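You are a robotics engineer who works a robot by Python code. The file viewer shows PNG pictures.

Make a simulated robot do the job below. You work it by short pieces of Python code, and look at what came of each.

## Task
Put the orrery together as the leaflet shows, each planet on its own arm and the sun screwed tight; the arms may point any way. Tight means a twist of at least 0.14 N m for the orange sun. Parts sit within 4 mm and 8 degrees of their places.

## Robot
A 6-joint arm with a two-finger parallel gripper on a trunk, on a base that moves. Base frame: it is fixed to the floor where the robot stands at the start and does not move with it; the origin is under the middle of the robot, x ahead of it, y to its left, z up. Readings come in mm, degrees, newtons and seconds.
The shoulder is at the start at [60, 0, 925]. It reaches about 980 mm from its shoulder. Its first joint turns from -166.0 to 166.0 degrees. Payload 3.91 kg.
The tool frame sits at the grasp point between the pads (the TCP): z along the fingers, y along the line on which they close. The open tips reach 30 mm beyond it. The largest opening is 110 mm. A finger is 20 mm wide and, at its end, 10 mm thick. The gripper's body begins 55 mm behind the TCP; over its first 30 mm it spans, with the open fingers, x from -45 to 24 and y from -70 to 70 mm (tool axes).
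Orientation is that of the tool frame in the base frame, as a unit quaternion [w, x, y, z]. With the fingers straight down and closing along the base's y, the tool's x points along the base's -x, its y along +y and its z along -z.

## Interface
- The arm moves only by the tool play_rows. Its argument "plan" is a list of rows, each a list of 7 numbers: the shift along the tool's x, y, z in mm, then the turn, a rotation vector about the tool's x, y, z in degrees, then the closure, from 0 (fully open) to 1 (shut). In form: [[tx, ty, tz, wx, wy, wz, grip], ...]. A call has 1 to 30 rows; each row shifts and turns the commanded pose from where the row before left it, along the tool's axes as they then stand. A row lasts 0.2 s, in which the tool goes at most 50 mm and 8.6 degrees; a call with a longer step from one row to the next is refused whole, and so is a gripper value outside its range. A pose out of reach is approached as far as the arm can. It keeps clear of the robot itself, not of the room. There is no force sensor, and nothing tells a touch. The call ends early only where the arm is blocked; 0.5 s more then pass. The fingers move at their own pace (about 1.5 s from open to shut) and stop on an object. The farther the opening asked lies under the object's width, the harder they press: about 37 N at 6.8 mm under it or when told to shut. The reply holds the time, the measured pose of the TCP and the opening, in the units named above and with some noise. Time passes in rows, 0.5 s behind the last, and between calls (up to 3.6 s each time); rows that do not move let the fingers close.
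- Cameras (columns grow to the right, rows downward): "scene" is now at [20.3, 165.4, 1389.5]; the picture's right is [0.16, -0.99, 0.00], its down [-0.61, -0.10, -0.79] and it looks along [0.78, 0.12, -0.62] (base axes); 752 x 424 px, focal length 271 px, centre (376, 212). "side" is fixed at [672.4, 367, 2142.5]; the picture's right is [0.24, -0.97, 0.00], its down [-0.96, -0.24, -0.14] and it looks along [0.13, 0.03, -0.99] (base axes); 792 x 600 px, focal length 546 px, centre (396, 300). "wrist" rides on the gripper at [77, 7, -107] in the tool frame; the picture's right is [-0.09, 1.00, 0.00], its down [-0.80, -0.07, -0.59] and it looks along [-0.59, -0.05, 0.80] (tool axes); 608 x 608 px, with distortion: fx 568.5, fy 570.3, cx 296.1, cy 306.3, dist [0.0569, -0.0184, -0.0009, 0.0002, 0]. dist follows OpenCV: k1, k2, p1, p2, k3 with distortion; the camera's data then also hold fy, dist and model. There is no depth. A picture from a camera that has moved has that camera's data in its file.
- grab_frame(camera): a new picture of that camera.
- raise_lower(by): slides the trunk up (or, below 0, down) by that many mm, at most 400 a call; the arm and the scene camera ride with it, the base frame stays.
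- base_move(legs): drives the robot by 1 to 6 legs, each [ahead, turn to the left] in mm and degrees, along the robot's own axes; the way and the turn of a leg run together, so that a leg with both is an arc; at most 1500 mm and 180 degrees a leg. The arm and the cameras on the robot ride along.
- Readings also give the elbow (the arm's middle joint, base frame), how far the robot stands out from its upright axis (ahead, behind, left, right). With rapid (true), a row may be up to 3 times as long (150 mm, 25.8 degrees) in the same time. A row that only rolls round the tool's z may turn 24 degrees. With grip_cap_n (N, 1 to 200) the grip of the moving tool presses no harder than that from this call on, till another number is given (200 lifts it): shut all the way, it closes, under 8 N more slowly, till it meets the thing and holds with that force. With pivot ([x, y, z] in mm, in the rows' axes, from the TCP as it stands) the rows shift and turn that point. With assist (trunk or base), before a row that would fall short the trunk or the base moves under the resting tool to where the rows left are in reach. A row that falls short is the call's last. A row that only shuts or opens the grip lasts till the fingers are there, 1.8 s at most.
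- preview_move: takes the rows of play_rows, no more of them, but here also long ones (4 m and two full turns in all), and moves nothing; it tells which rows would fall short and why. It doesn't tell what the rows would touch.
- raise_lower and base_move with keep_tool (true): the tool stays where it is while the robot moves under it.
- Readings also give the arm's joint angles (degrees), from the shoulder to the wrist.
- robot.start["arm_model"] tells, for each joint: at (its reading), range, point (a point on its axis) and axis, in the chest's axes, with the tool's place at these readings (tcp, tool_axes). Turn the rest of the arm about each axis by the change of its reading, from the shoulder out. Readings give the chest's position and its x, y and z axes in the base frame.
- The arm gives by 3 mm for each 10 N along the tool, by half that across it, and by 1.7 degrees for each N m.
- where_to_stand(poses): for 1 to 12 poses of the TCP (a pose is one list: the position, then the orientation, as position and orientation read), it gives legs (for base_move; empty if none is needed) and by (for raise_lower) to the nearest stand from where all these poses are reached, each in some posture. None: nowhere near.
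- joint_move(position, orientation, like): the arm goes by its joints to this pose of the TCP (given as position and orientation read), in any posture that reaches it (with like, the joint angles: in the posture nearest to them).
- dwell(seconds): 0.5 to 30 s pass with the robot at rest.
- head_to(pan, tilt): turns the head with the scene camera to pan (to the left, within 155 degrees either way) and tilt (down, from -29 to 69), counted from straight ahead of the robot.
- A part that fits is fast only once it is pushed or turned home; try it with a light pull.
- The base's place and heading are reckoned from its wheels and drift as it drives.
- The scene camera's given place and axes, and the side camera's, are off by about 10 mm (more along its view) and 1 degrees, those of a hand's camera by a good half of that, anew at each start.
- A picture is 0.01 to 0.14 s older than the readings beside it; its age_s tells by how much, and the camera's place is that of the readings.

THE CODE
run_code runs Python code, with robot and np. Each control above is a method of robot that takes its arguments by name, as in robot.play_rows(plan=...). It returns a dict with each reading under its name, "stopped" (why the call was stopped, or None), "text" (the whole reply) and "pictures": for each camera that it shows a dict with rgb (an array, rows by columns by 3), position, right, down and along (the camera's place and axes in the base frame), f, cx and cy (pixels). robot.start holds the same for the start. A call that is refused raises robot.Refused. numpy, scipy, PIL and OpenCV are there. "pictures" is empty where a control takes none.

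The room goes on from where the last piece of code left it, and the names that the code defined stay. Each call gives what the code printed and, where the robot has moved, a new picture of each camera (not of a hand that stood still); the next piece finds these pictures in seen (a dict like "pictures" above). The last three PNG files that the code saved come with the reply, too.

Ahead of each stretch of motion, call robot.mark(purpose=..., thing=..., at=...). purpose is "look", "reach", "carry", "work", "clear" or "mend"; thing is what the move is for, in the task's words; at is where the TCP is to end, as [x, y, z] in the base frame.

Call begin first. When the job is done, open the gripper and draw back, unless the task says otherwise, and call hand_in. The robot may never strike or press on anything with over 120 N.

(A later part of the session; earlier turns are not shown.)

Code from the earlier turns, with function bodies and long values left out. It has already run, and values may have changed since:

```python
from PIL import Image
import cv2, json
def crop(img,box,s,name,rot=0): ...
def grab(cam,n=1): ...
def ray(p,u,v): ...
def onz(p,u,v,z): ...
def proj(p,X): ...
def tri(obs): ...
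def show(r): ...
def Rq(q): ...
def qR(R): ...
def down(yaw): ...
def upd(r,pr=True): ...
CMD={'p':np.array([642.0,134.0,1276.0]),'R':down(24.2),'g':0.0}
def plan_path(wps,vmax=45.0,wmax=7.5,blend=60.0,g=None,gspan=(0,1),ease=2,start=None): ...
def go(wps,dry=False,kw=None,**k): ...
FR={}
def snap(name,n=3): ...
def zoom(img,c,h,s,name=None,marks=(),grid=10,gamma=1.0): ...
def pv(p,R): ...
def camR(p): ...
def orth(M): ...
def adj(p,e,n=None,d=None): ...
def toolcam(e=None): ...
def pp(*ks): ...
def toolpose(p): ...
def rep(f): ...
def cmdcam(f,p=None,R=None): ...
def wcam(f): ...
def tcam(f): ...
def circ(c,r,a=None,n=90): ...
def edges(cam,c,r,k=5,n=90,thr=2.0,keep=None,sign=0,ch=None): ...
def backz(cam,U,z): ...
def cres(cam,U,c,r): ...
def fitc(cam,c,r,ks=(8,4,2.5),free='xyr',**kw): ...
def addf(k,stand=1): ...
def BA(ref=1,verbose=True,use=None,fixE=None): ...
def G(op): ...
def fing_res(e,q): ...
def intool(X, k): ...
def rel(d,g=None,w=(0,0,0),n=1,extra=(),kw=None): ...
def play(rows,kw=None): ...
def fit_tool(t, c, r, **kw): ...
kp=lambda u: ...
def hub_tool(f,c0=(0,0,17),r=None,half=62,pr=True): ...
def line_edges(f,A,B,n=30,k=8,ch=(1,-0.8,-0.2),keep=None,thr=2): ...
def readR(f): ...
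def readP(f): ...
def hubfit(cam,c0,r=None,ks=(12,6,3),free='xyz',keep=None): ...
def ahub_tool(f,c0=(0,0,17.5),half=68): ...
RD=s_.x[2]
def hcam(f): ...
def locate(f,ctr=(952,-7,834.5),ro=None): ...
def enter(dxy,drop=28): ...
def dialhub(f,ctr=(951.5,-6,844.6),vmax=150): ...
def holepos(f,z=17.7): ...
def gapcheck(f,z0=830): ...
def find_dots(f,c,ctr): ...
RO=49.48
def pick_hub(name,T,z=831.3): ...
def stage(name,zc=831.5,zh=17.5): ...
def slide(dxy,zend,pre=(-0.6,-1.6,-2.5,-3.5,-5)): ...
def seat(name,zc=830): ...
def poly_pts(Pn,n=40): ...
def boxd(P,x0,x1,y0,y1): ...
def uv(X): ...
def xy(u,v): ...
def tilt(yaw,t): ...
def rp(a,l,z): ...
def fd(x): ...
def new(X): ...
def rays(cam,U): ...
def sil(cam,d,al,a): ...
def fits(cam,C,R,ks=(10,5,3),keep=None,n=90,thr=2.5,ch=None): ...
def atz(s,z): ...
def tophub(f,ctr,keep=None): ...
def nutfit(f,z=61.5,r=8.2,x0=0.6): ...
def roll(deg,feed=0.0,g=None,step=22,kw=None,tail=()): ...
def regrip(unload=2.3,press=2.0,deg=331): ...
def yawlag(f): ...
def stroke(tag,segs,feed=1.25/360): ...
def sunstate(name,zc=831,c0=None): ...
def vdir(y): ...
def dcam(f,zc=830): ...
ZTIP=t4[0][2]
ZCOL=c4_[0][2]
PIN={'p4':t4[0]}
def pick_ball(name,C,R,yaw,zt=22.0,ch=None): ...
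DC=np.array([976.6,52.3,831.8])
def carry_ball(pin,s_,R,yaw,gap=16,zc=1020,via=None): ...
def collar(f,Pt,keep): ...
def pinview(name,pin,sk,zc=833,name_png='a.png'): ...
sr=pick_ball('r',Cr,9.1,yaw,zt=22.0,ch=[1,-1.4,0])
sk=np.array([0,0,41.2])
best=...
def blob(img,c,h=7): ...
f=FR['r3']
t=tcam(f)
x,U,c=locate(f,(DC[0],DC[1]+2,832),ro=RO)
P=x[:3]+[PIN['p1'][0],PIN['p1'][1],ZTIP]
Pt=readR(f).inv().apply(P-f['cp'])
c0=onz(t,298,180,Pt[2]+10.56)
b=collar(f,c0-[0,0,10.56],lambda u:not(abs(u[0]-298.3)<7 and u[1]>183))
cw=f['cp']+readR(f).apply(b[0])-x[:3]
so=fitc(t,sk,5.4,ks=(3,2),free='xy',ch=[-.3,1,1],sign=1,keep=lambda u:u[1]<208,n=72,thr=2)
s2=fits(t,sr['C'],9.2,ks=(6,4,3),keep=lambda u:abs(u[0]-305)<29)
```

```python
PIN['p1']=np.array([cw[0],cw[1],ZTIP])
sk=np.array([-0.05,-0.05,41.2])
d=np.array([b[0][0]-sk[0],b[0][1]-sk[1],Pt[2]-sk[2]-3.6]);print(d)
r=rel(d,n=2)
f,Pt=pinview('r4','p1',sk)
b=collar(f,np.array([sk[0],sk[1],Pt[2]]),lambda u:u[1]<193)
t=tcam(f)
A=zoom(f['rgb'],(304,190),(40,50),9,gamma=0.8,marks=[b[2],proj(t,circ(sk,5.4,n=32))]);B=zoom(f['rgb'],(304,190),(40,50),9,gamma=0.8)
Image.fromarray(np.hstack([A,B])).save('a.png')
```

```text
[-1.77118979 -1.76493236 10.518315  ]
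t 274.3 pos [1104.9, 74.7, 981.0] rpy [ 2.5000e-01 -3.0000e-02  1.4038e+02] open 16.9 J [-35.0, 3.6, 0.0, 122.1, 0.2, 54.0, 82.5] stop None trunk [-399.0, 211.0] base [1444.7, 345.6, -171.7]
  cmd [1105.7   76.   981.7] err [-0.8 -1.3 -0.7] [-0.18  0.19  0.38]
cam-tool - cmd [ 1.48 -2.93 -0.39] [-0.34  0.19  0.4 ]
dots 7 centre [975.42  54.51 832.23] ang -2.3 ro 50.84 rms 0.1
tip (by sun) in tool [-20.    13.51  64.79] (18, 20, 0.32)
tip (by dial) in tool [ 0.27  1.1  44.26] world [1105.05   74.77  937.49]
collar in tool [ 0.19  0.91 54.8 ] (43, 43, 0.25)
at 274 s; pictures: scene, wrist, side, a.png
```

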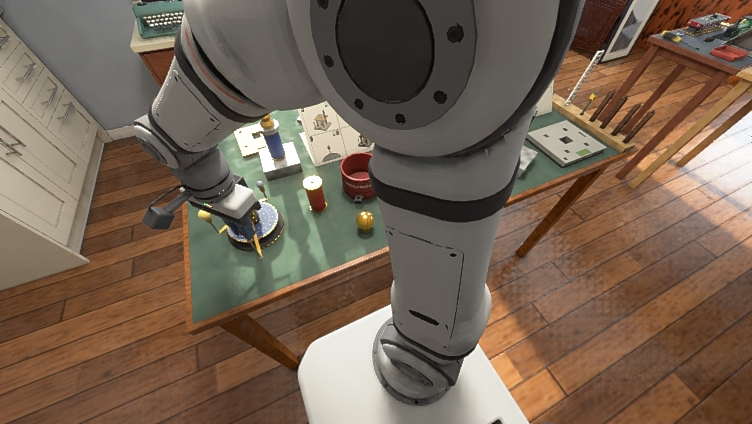

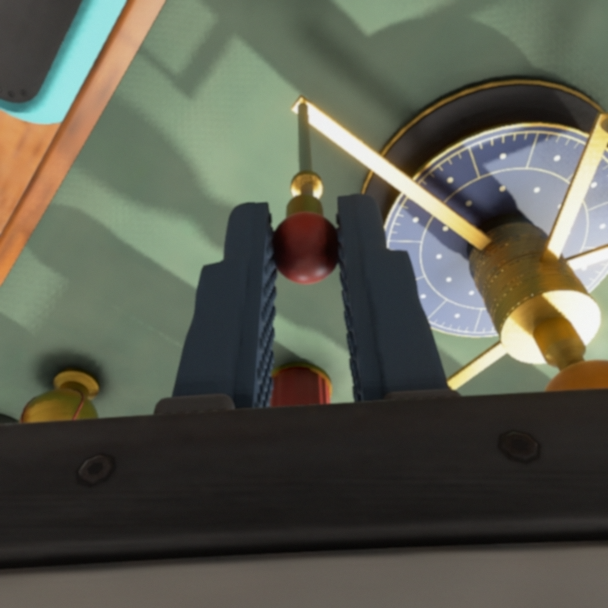

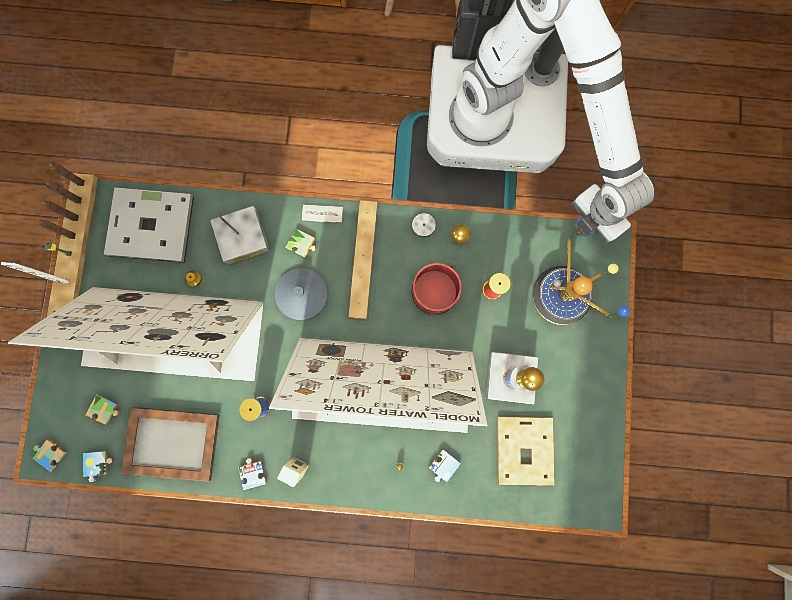

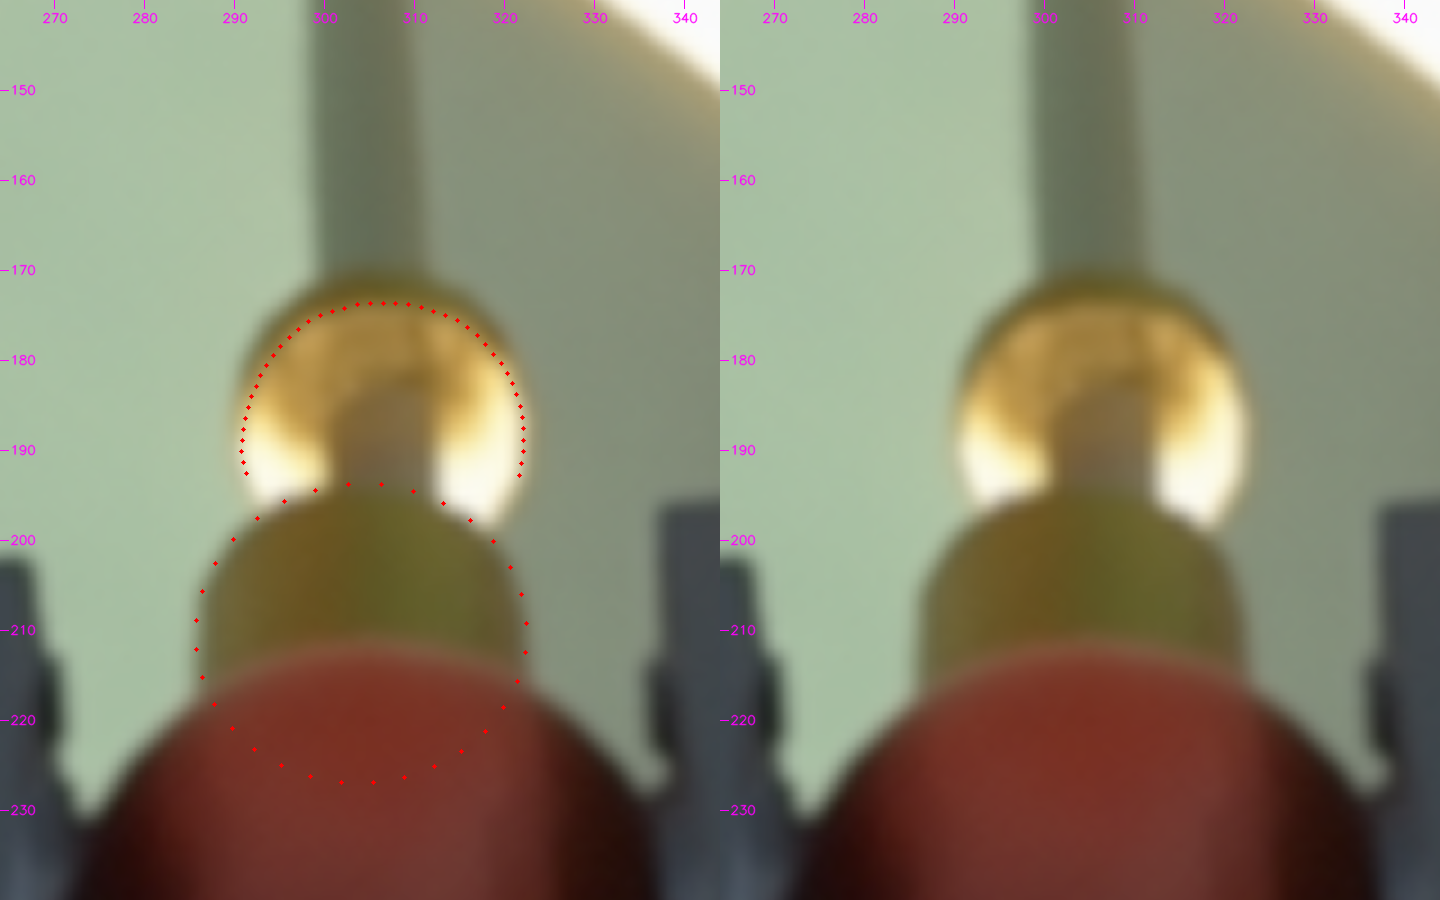

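```python
r=play([[0.2,0.65,1.2,0,0,0,1],[0,0,1.2,0,0,0,1],[0,0,1.4,0,0,0,1],[0,0,1.8,0,0,0,1],[0,0,2.0,0,0,0,1]])
f,Pt=pinview('r5','p1',sk)
```

```text
t 275.6 pos [1106.2, 75.0, 973.4] rpy [ 2.5000e-01 -3.0000e-02  1.4038e+02] open 16.9 J [-35.1, 4.2, 0.0, 122.8, 0.2, 52.7, 82.6] stop None trunk [-399.0, 211.0] base [1444.7, 345.6, -171.7]
  cmd [1105.4   75.4  974.1] err [ 0.8 -0.4 -0.7] [-0.18  0.19  0.38]
cam-tool - cmd [ 1.09 -1.49  0.2 ] [-0.27  0.1   0.33]
dots 7 centre [975.04  54.15 832.84] ang -2.3 ro 50.84 rms 0.09
tip (by sun) in tool [-15.21   9.32  50.49] (7, 12, 0.18)
tip (by dial) in tool [ 0.    1.05 36.05] world [1104.67   74.42  938.09]
at 276 s; pictures: scene, wrist, side, a.png
```

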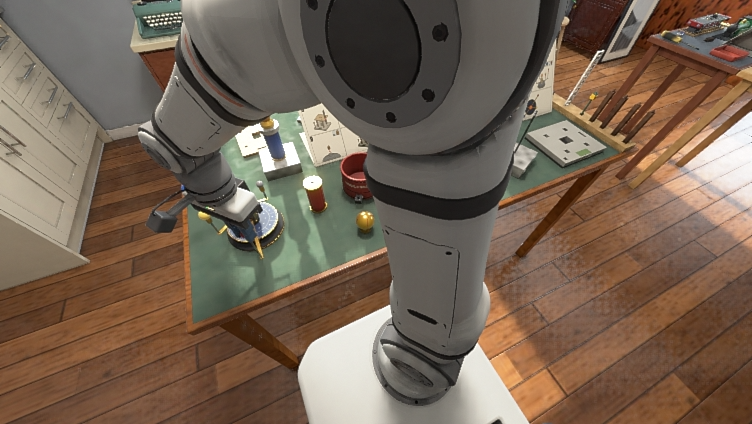

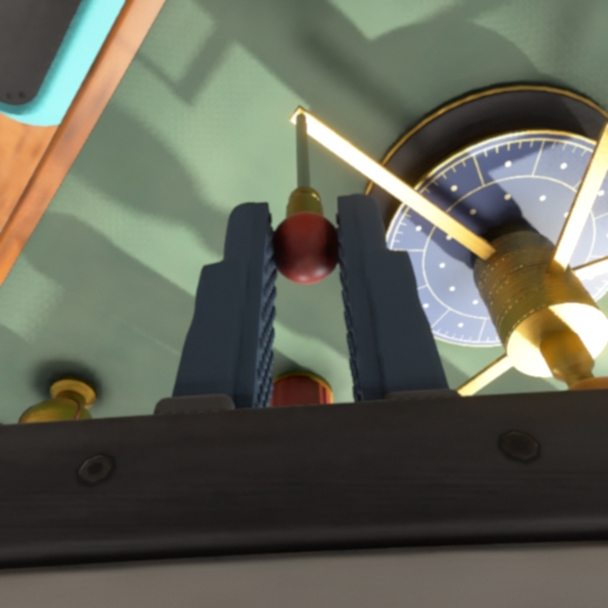

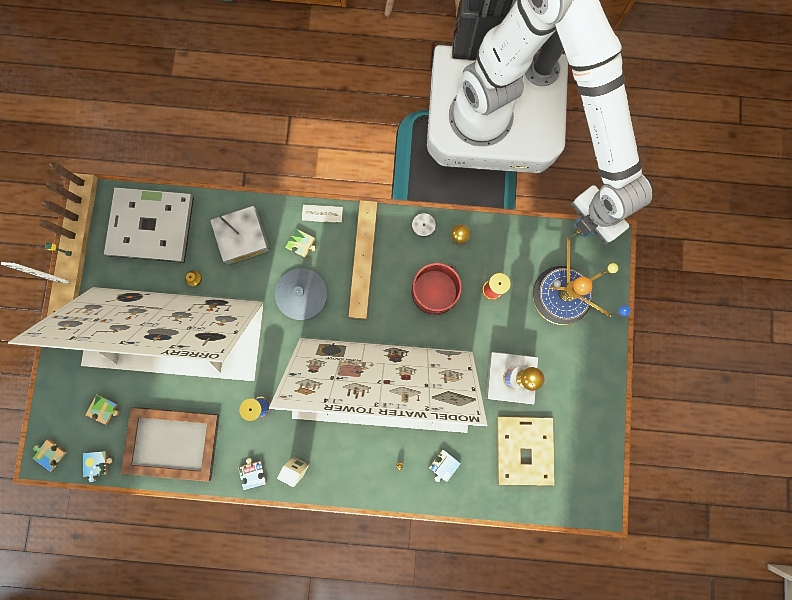

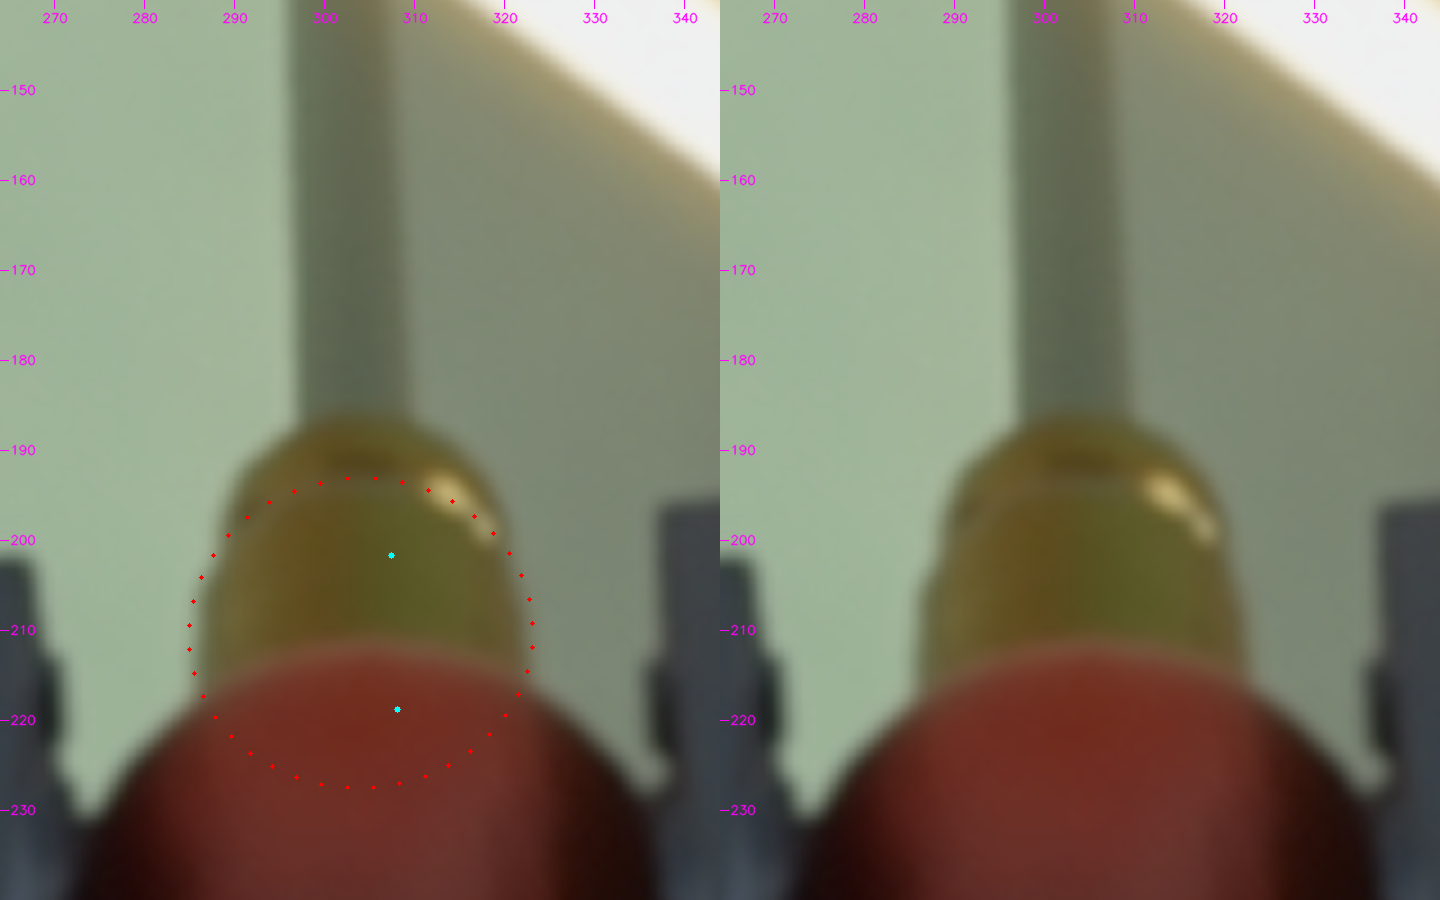

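```python
robot.mark(purpose='work',thing='red planet',at=[1105.4,75.4,969.2])
r=rel([0.1,0.2,4.9],n=3)
f,Pt=pinview('r6','p1',sk)
```

```text
t 276.4 pos [1106.0, 74.4, 969.3] rpy [ 2.5000e-01 -3.0000e-02  1.4038e+02] open 16.9 J [-35.0, 4.5, 0.0, 123.1, 0.2, 52.1, 82.6] stop None trunk [-399.0, 211.0] base [1444.7, 345.6, -171.7]
  cmd [1105.4   75.1  969.2] err [ 0.6 -0.7  0.1] [-0.18  0.19  0.38]
cam-tool - cmd [ 0.3  -1.42  1.1 ] [-0.2   0.13  0.4 ]
dots 6 centre [975.27  53.89 831.94] ang -2.2 ro 50.84 rms 0.13
tip (by sun) in tool [ 151.26  -93.97 -109.67] (6, 6, 0.45)
tip (by dial) in tool [ 0.28  0.92 32.05] world [1104.9    74.15  937.19]
at 276 s; pictures: scene, wrist, side, a.png
```

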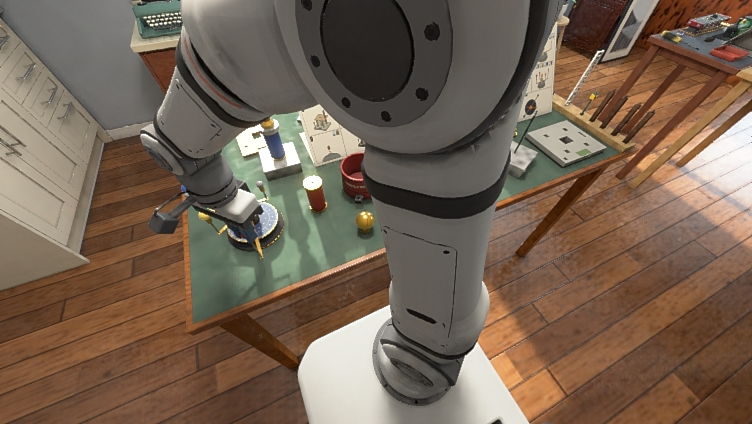

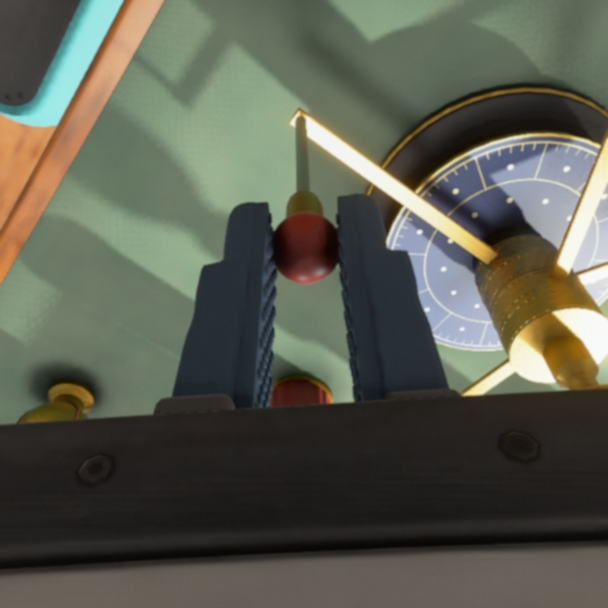

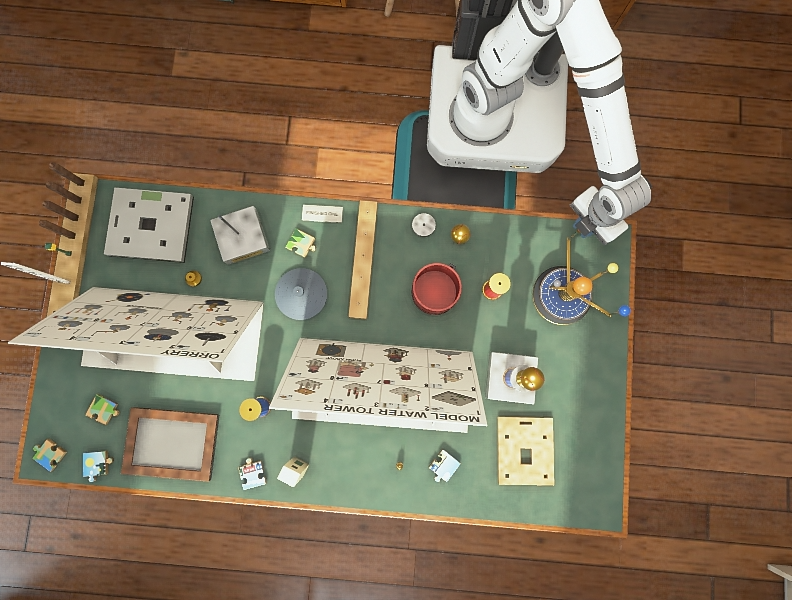

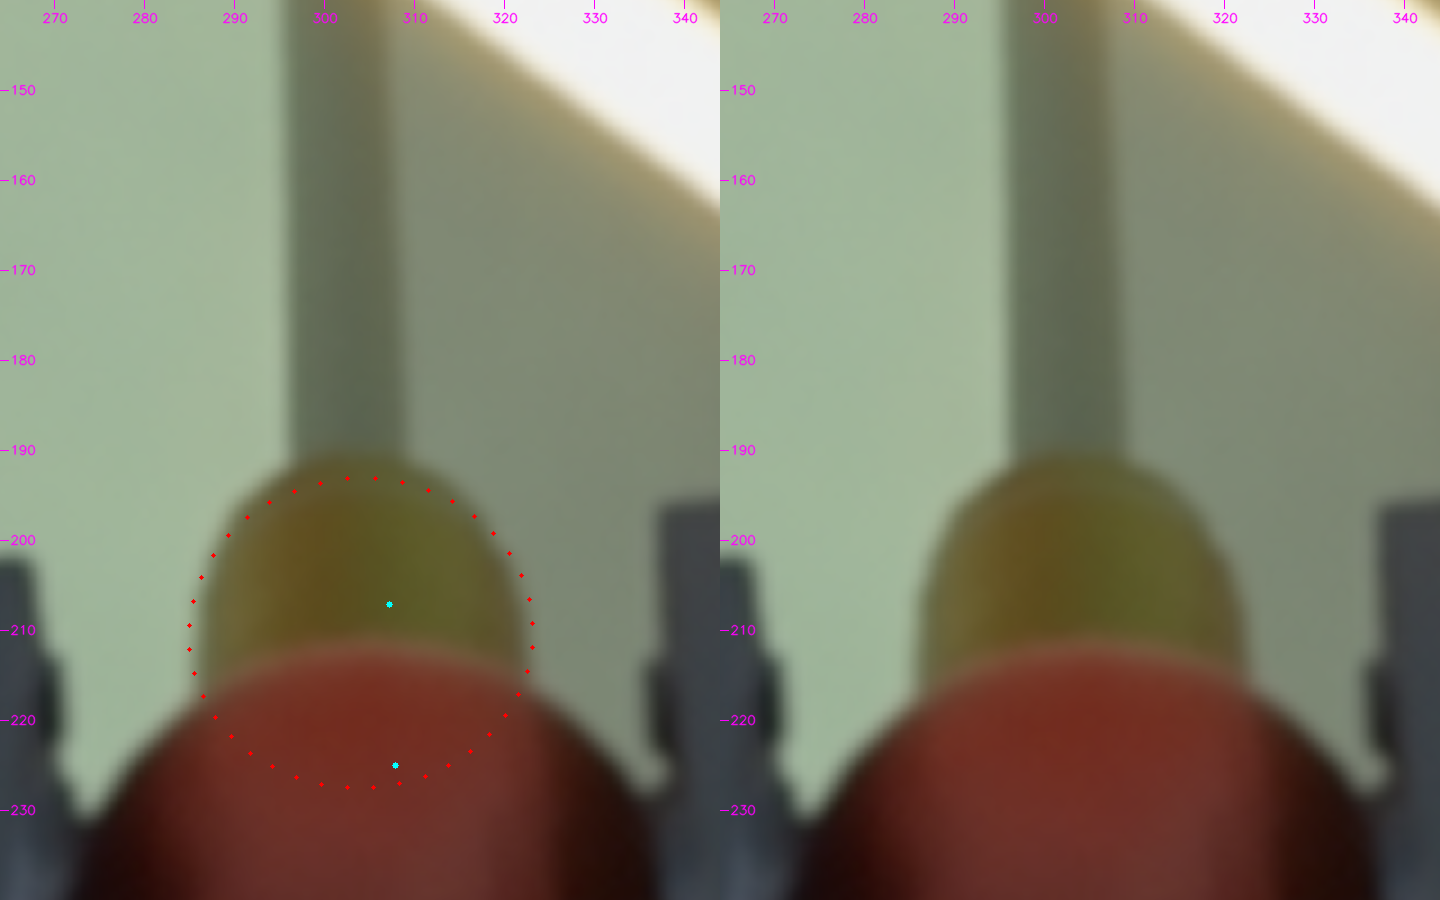

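```python
robot.mark(purpose='clear',thing='red planet',at=[1135,80,1110])
r=play([[0,0,-0.6,0,0,0,1.0],[0,0,0,0,0,0,G(42)]])
f=snap('r7',4)
zoom(f['rgb'],(304,210),(60,80),6,'b.png',gamma=0.8)
p=CMD['p'].copy()
wp=[([p[0],p[1],1030],None),([1135,80,1110],down(188))]
rows,poses=go(wp,blend=[28],vmax=36,wmax=7.5,g=G(105),gspan=(0.3,0.95),dry=True)
```

```text
t 277.3 pos [1106.0, 74.4, 969.2] rpy [ 2.5000e-01 -3.0000e-02  1.4038e+02] open 41.8 J [-35.0, 4.5, 0.0, 123.1, 0.2, 52.1, 82.6] stop None trunk [-399.0, 211.0] base [1444.7, 345.6, -171.7]
  cmd [1105.4   75.1  969.8] err [ 0.6 -0.7 -0.6] [-0.18  0.19  0.38]
11 rows; every row is in reach
at 277 s; pictures: scene, wrist, side, b.png
```

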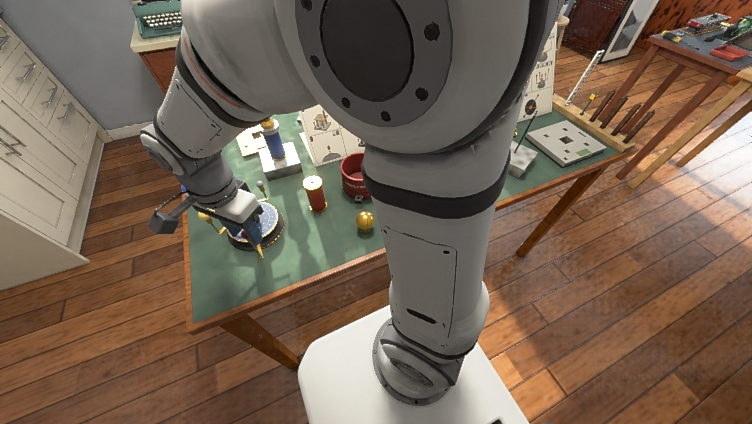

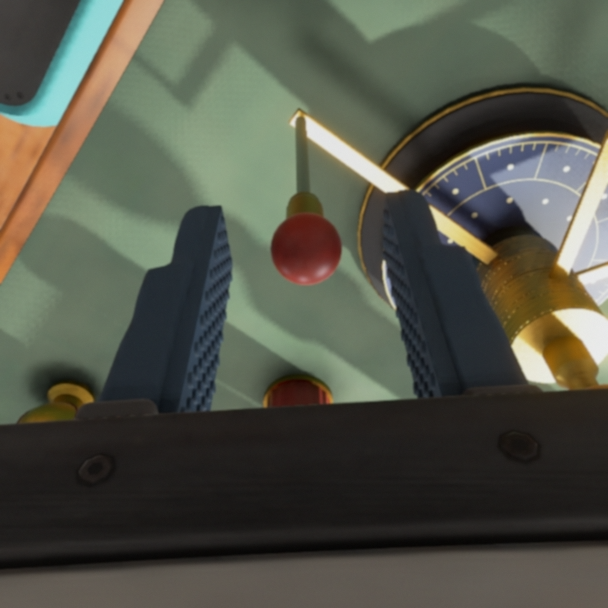

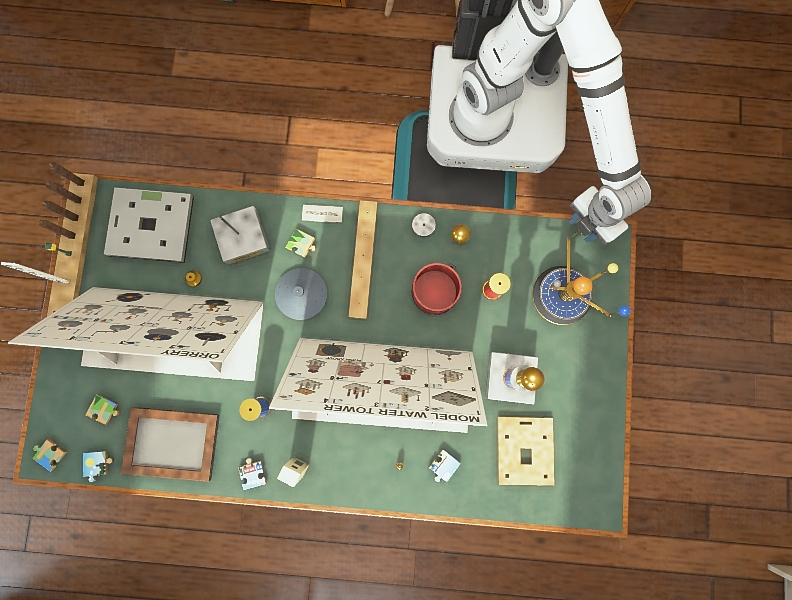

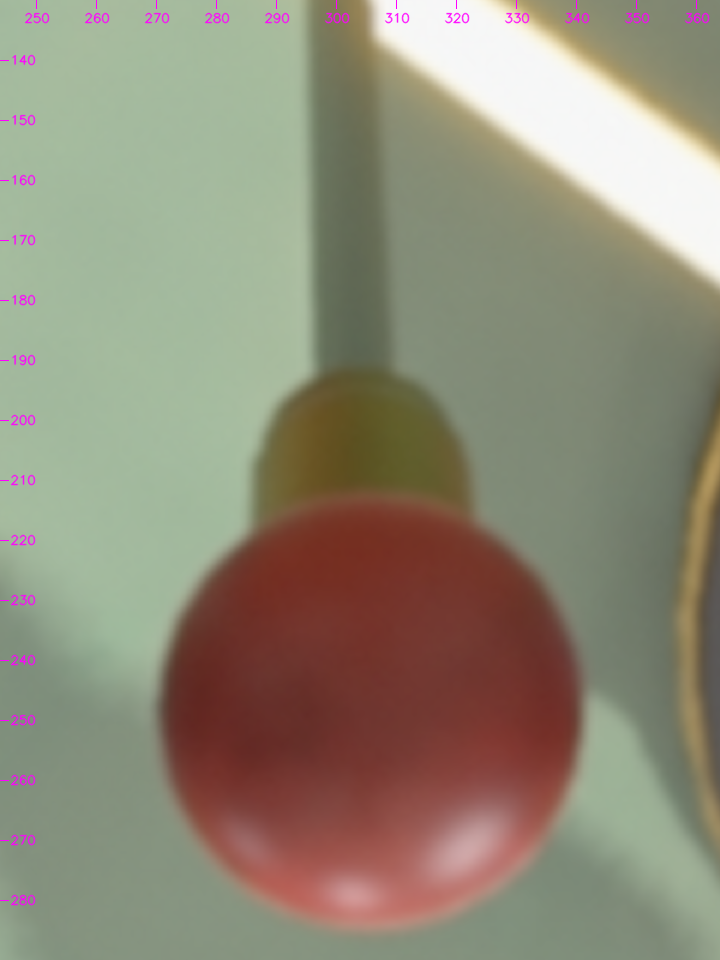

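```python
t=tcam(FR['r7'])
balls={'sun':DC+[0,0,117.9],'grey':DC+[*PIN['p4'][:2],114],'yel':DC+[53.5,-59.5,117],'blue':DC+[*PIN['p2'][:2],118],'red':DC+[*PIN['p1'][:2],115.2]}
for P_,y_ in (([1135,80,1110],188),([1120,70,1110],195),([1110,75,1120],200),([1100,70,1130],200),([1105,85,1140],200)):
    print(P_,y_,{k:proj(t,down(y_).inv().apply(v-P_))[0].round(0).tolist() for k,v in balls.items()})
```

```text
[1135, 80, 1110] 188 {'sun': [330.0, 348.0], 'grey': [242.0, 346.0], 'yel': [441.0, 282.0], 'blue': [473.0, 395.0], 'red': [312.0, 145.0]}
[1120, 70, 1110] 195 {'sun': [287.0, 329.0], 'grey': [196.0, 319.0], 'yel': [406.0, 271.0], 'blue': [425.0, 390.0], 'red': [290.0, 112.0]}
[1110, 75, 1120] 200 {'sun': [279.0, 307.0], 'grey': [189.0, 290.0], 'yel': [401.0, 256.0], 'blue': [407.0, 378.0], 'red': [303.0, 86.0]}
[1100, 70, 1130] 200 {'sun': [275.0, 283.0], 'grey': [185.0, 266.0], 'yel': [396.0, 231.0], 'blue': [404.0, 356.0], 'red': [299.0, 56.0]}
[1105, 85, 1140] 200 {'sun': [296.0, 285.0], 'grey': [210.0, 269.0], 'yel': [414.0, 235.0], 'blue': [419.0, 355.0], 'red': [325.0, 69.0]}
at 277 s; pictures: none, as the robot has not moved
```

```python
robot.mark(purpose='clear',thing='red planet',at=[1105,80,1135])
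p=CMD['p'].copy()
wp=[([p[0],p[1],1025],None),([1105,80,1135],down(195))]
r=go(wp,blend=[28],vmax=36,wmax=7.5,g=0.0,gspan=(0.3,0.9))
f=snap('end',6);rep(f)
Image.fromarray(cv2.resize(f['rgb'][:420],None,fx=2.4,fy=2.4,interpolation=cv2.INTER_CUBIC)).save('a.png')
```

```text
t 279.9 pos [1105.6, 79.9, 1134.0] rpy [ 2.1000e-01 -1.4000e-01 -1.6471e+02] open 110.0 J [-34.5, -3.7, 0.0, 105.3, 0.1, 78.1, 27.4] stop None trunk [-399.0, 211.0] base [1444.7, 345.6, -171.7]
  rows 11 cmd [1105.   80. 1135.] err [ 0.6 -0.1 -1. ] [-0.24  0.08  0.29]
cam-tool - cmd [ 0.85 -1.69 -0.91] [-0.3   0.16  0.28]
at 280 s; pictures: scene, wrist, side, a.png
```

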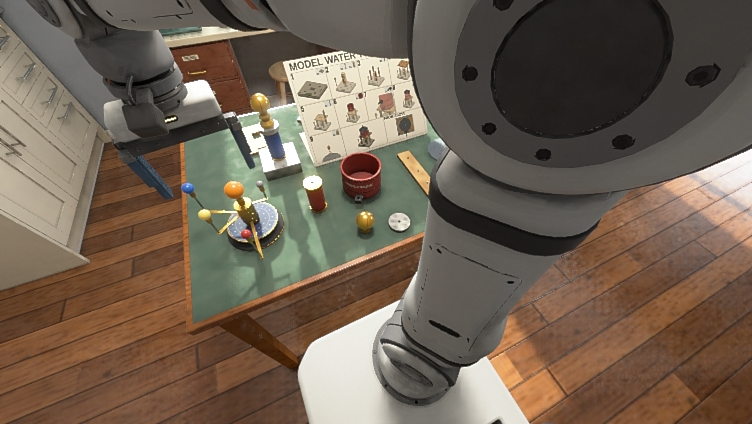

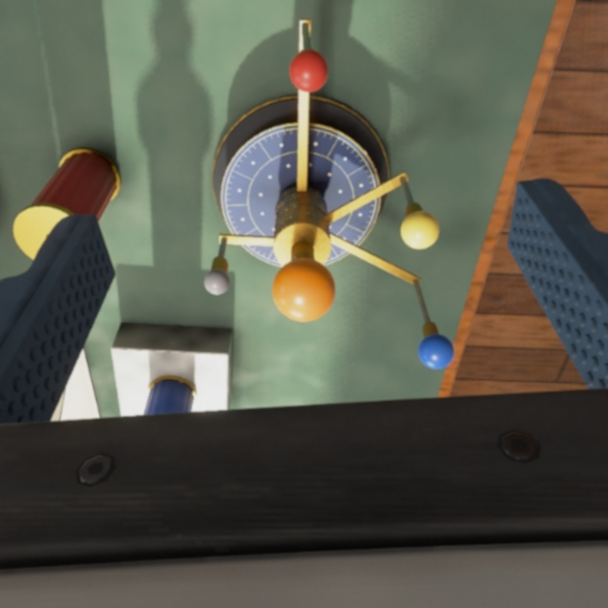

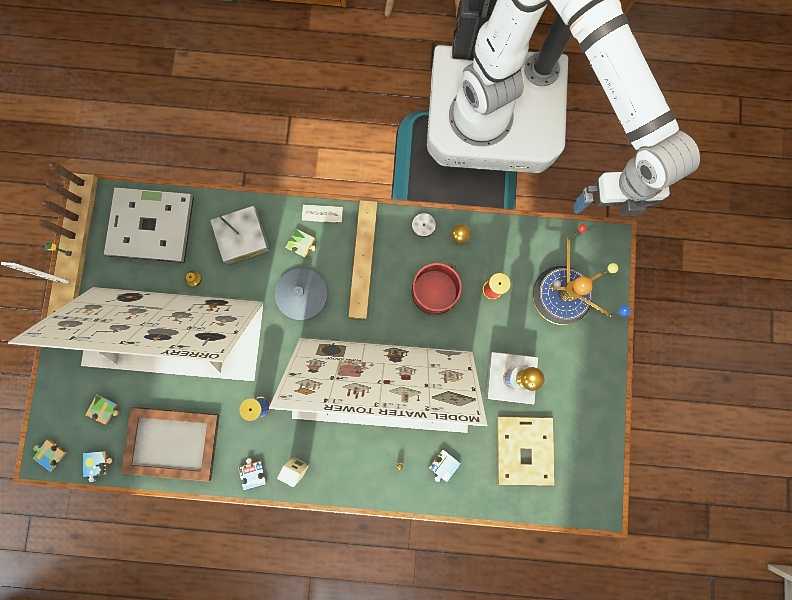

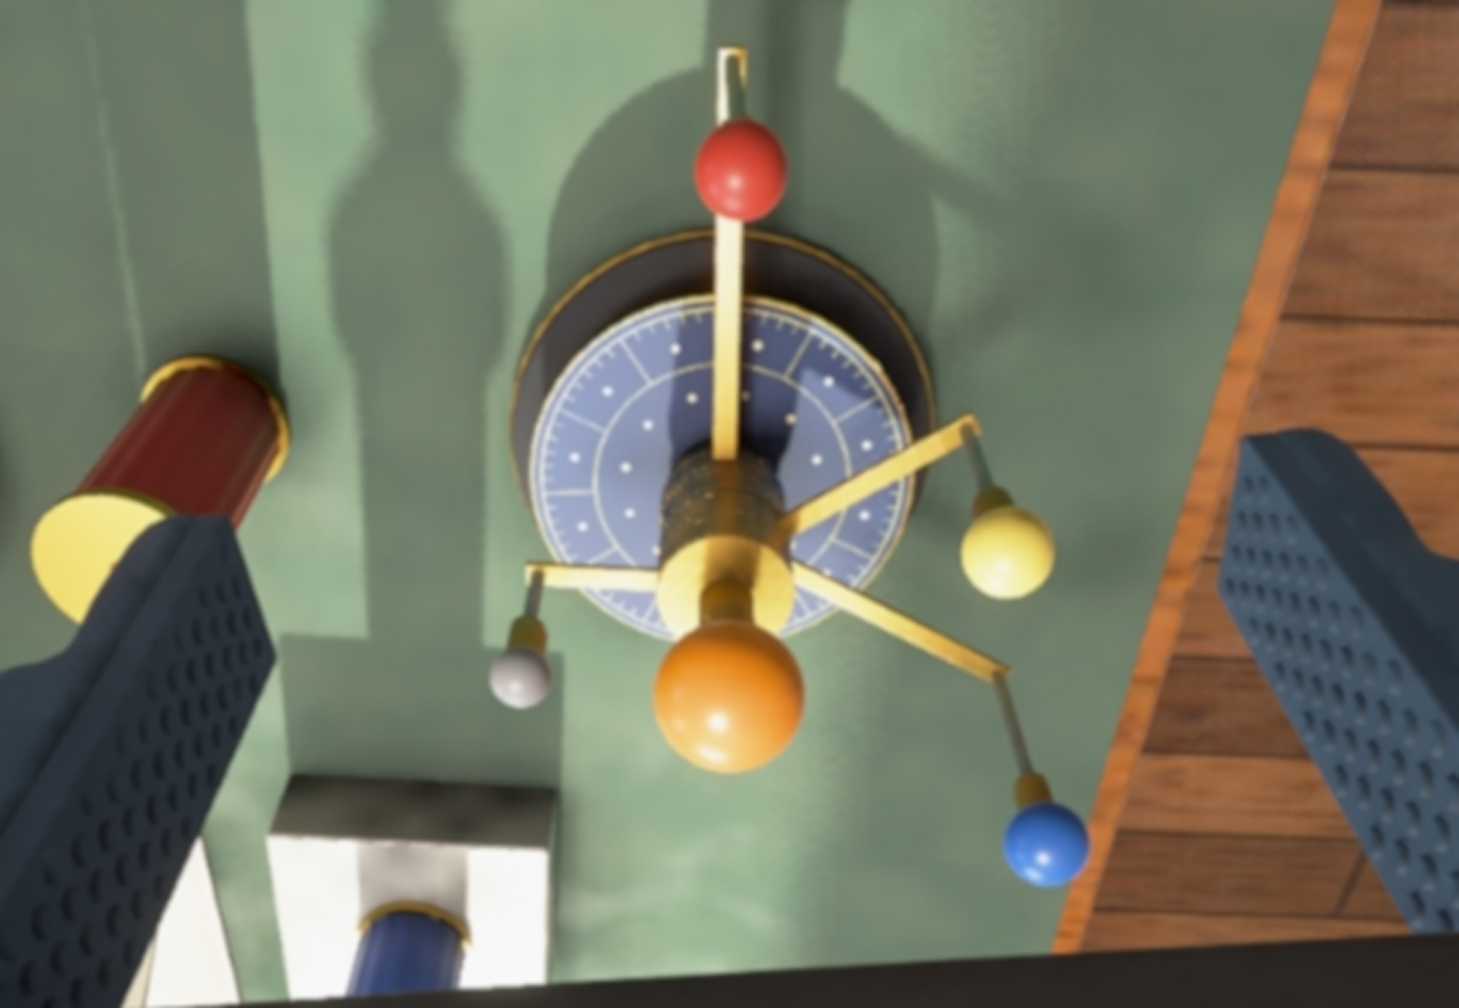

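```python
f=FR['end'];c=hcam(f)
try:
    x,U,c=locate(f,(DC[0],DC[1]+1.5,832),ro=RO)
except Exception as e:
    print('dial',e);x=np.r_[DC+[0,1.5,0]]
Rr={'sun':20.1,'grey':8,'yel':11,'blue':12,'red':9.3};rad={'sun':0,'grey':55.7,'yel':80.8,'blue':106,'red':131.1}
for k,v in balls.items():
    s=fits(c,v-DC+x[:3],Rr[k],ks=(7,4,3))
    zexp=117.9 if k=='sun' else ZCOL+Rr[k]+11.3
    Pz=s['o']+s['d']*(x[2]+zexp-s['o'][2])/s['d'][2]-x[:3]
    print(k,'by size',(s['C']-x[:3]).round(1),'| at seated height',round(zexp,1),'xy',Pz[:2].round(1),'radius',np.linalg.norm(Pz[:2]).round(1),'arm',rad[k],s['q'])
A=[zoom(f['rgb'],cc,(22,34),9,grid=0,gamma=0.8) for cc in((218,266),(414,210),(430,335),(303,255))]
Image.fromarray(np.hstack(A)).save('a.png')
sd=grab('side',4)['rgb'];s0=robot.start['pictures']['side']['rgb']
Image.fromarray(cv2.resize(np.vstack([s0[150:550,0:680],sd[150:550,0:680]]),None,fx=1.7,fy=1.7,interpolation=cv2.INTER_CUBIC)).save('b.png')
df=np.abs(cv2.GaussianBlur(sd,(0,0),1.2).astype(int)-cv2.GaussianBlur(s0,(0,0),1.2).astype(int)).max(2)
Image.fromarray(np.clip(df*3,0,255).astype(np.uint8)).save('c.png')
```

```text
dots 3 centre [974.75  53.16 831.79] ang -2.2 ro 50.84 rms 0.04
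sun by size [ -1.6  -0.8 116.2] | at seated height 117.9 xy [-0.4 -0.5] radius 0.7 arm 0 (81, 90, 0.22)
grey by size [ -9.1  54.7 110.9] | at seated height 114.0 xy [-6.9 54.6] radius 55.1 arm 55.7 (54, 82, 0.15)
yel by size [ 54.6 -59.4 118.5] | at seated height 117.0 xy [ 53.9 -59.9] radius 80.6 arm 80.8 (81, 87, 0.19)
blue by size [ -36.9 -101.3  116.6] | at seated height 118.0 xy [ -35.7 -100.6] radius 106.7 arm 106 (90, 90, 0.26)
red by size [130.7  22.3 121.4] | at seated height 115.3 xy [129.   21.9] radius 130.9 arm 131.1 (87, 90, 0.34)
at 280 s; pictures: a.png, b.png, c.png
```

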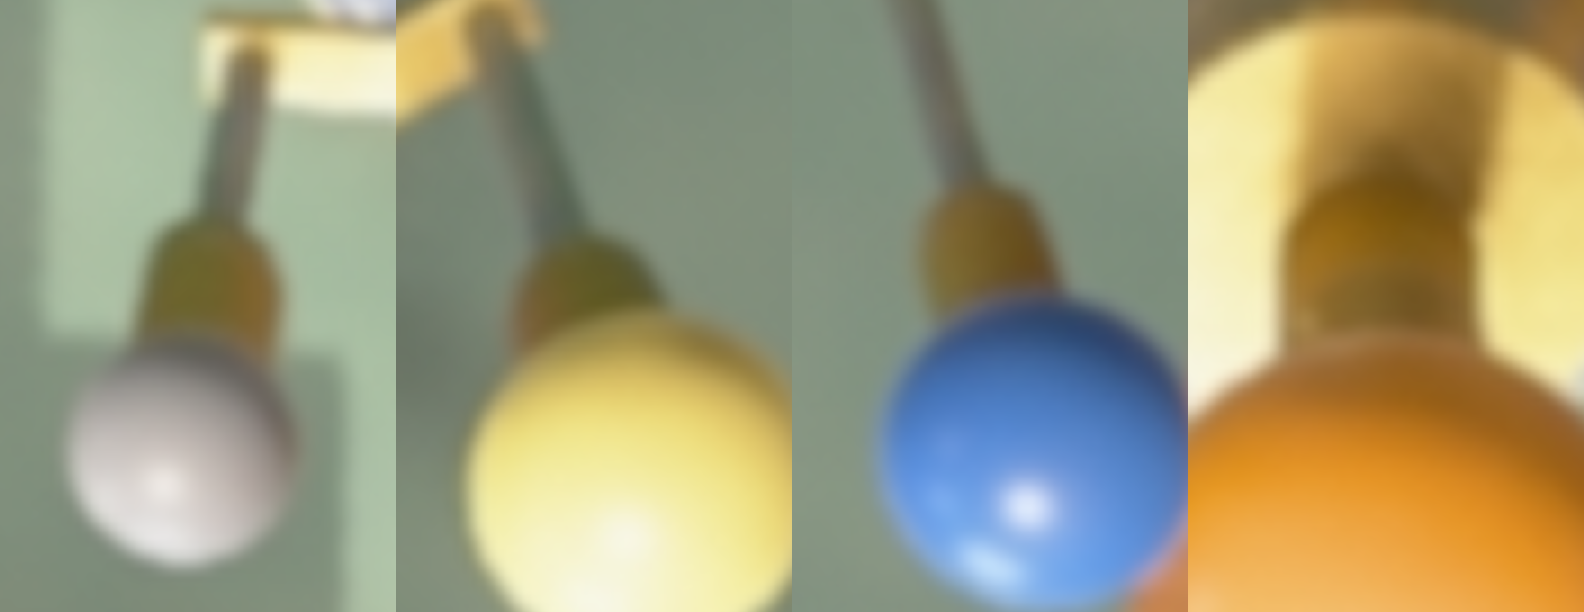

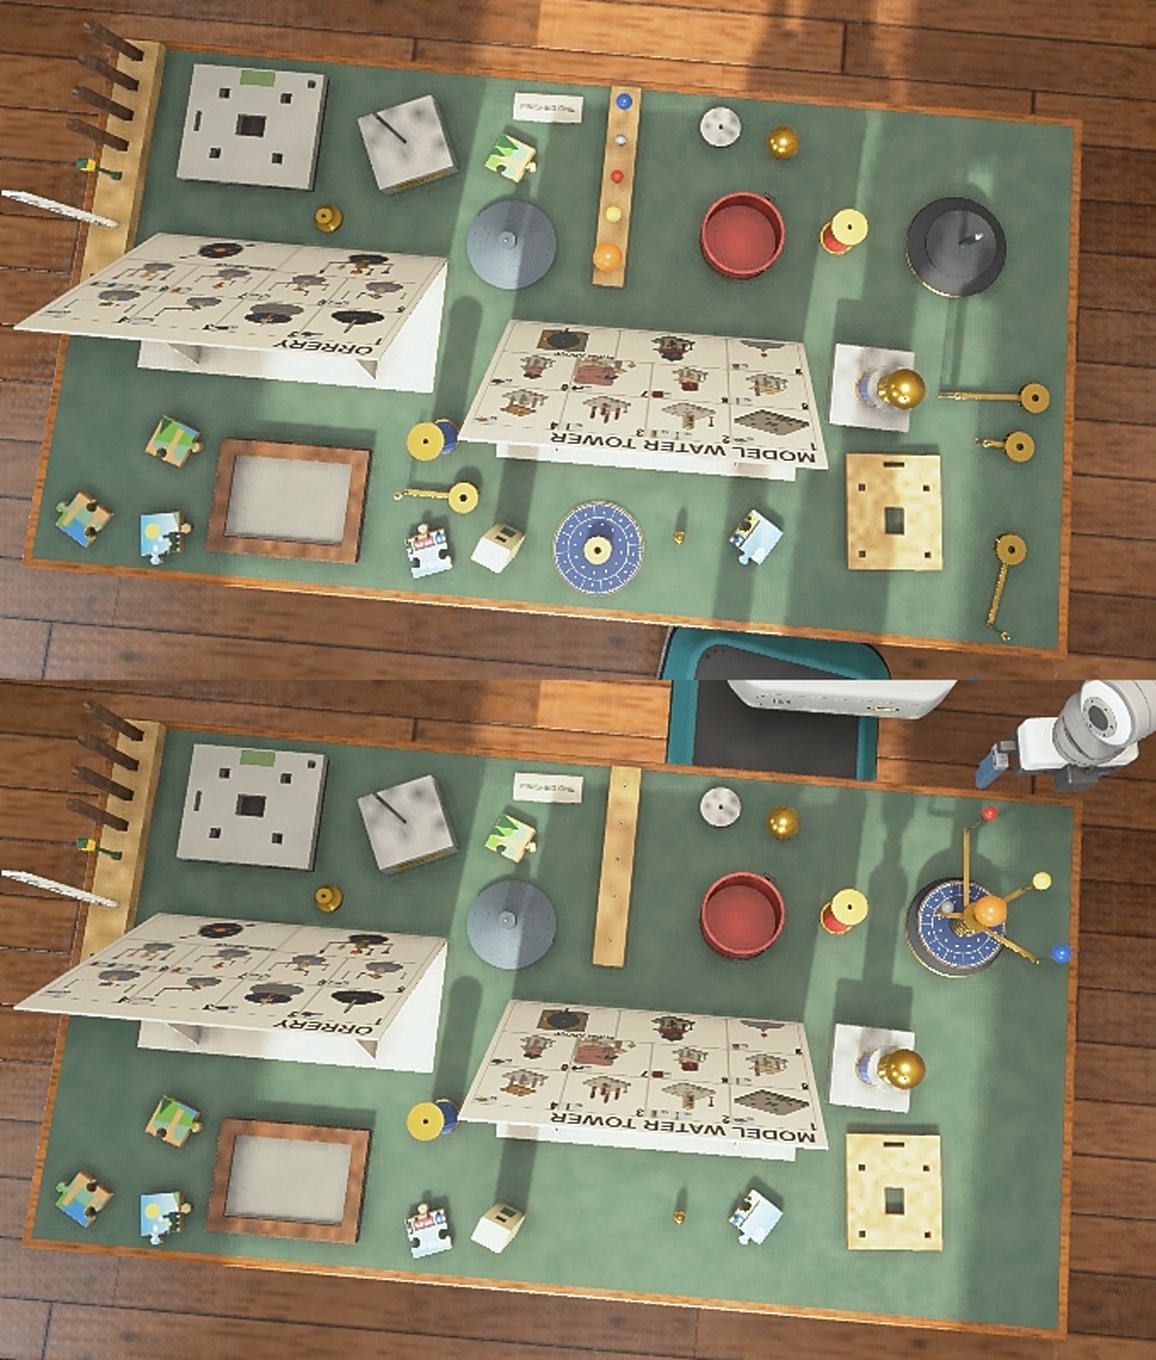

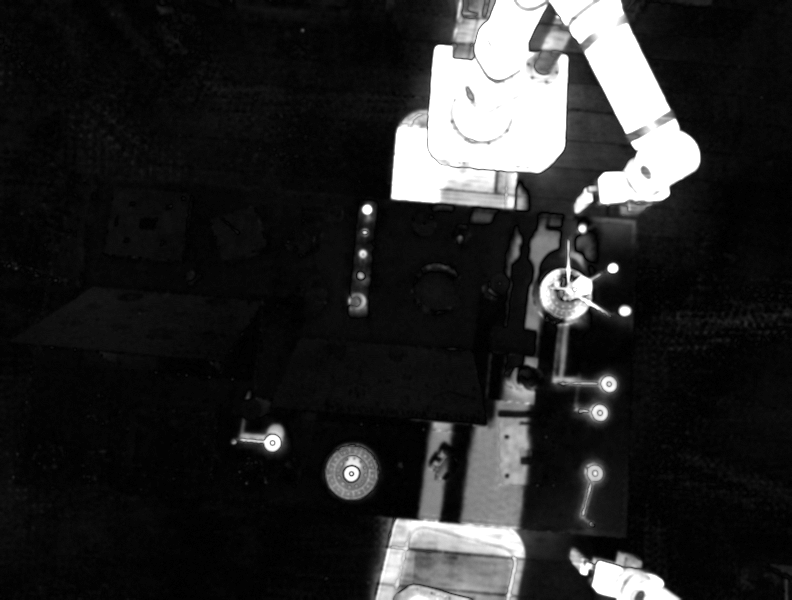

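Request:
hand_in()

```text
Handed in.
```

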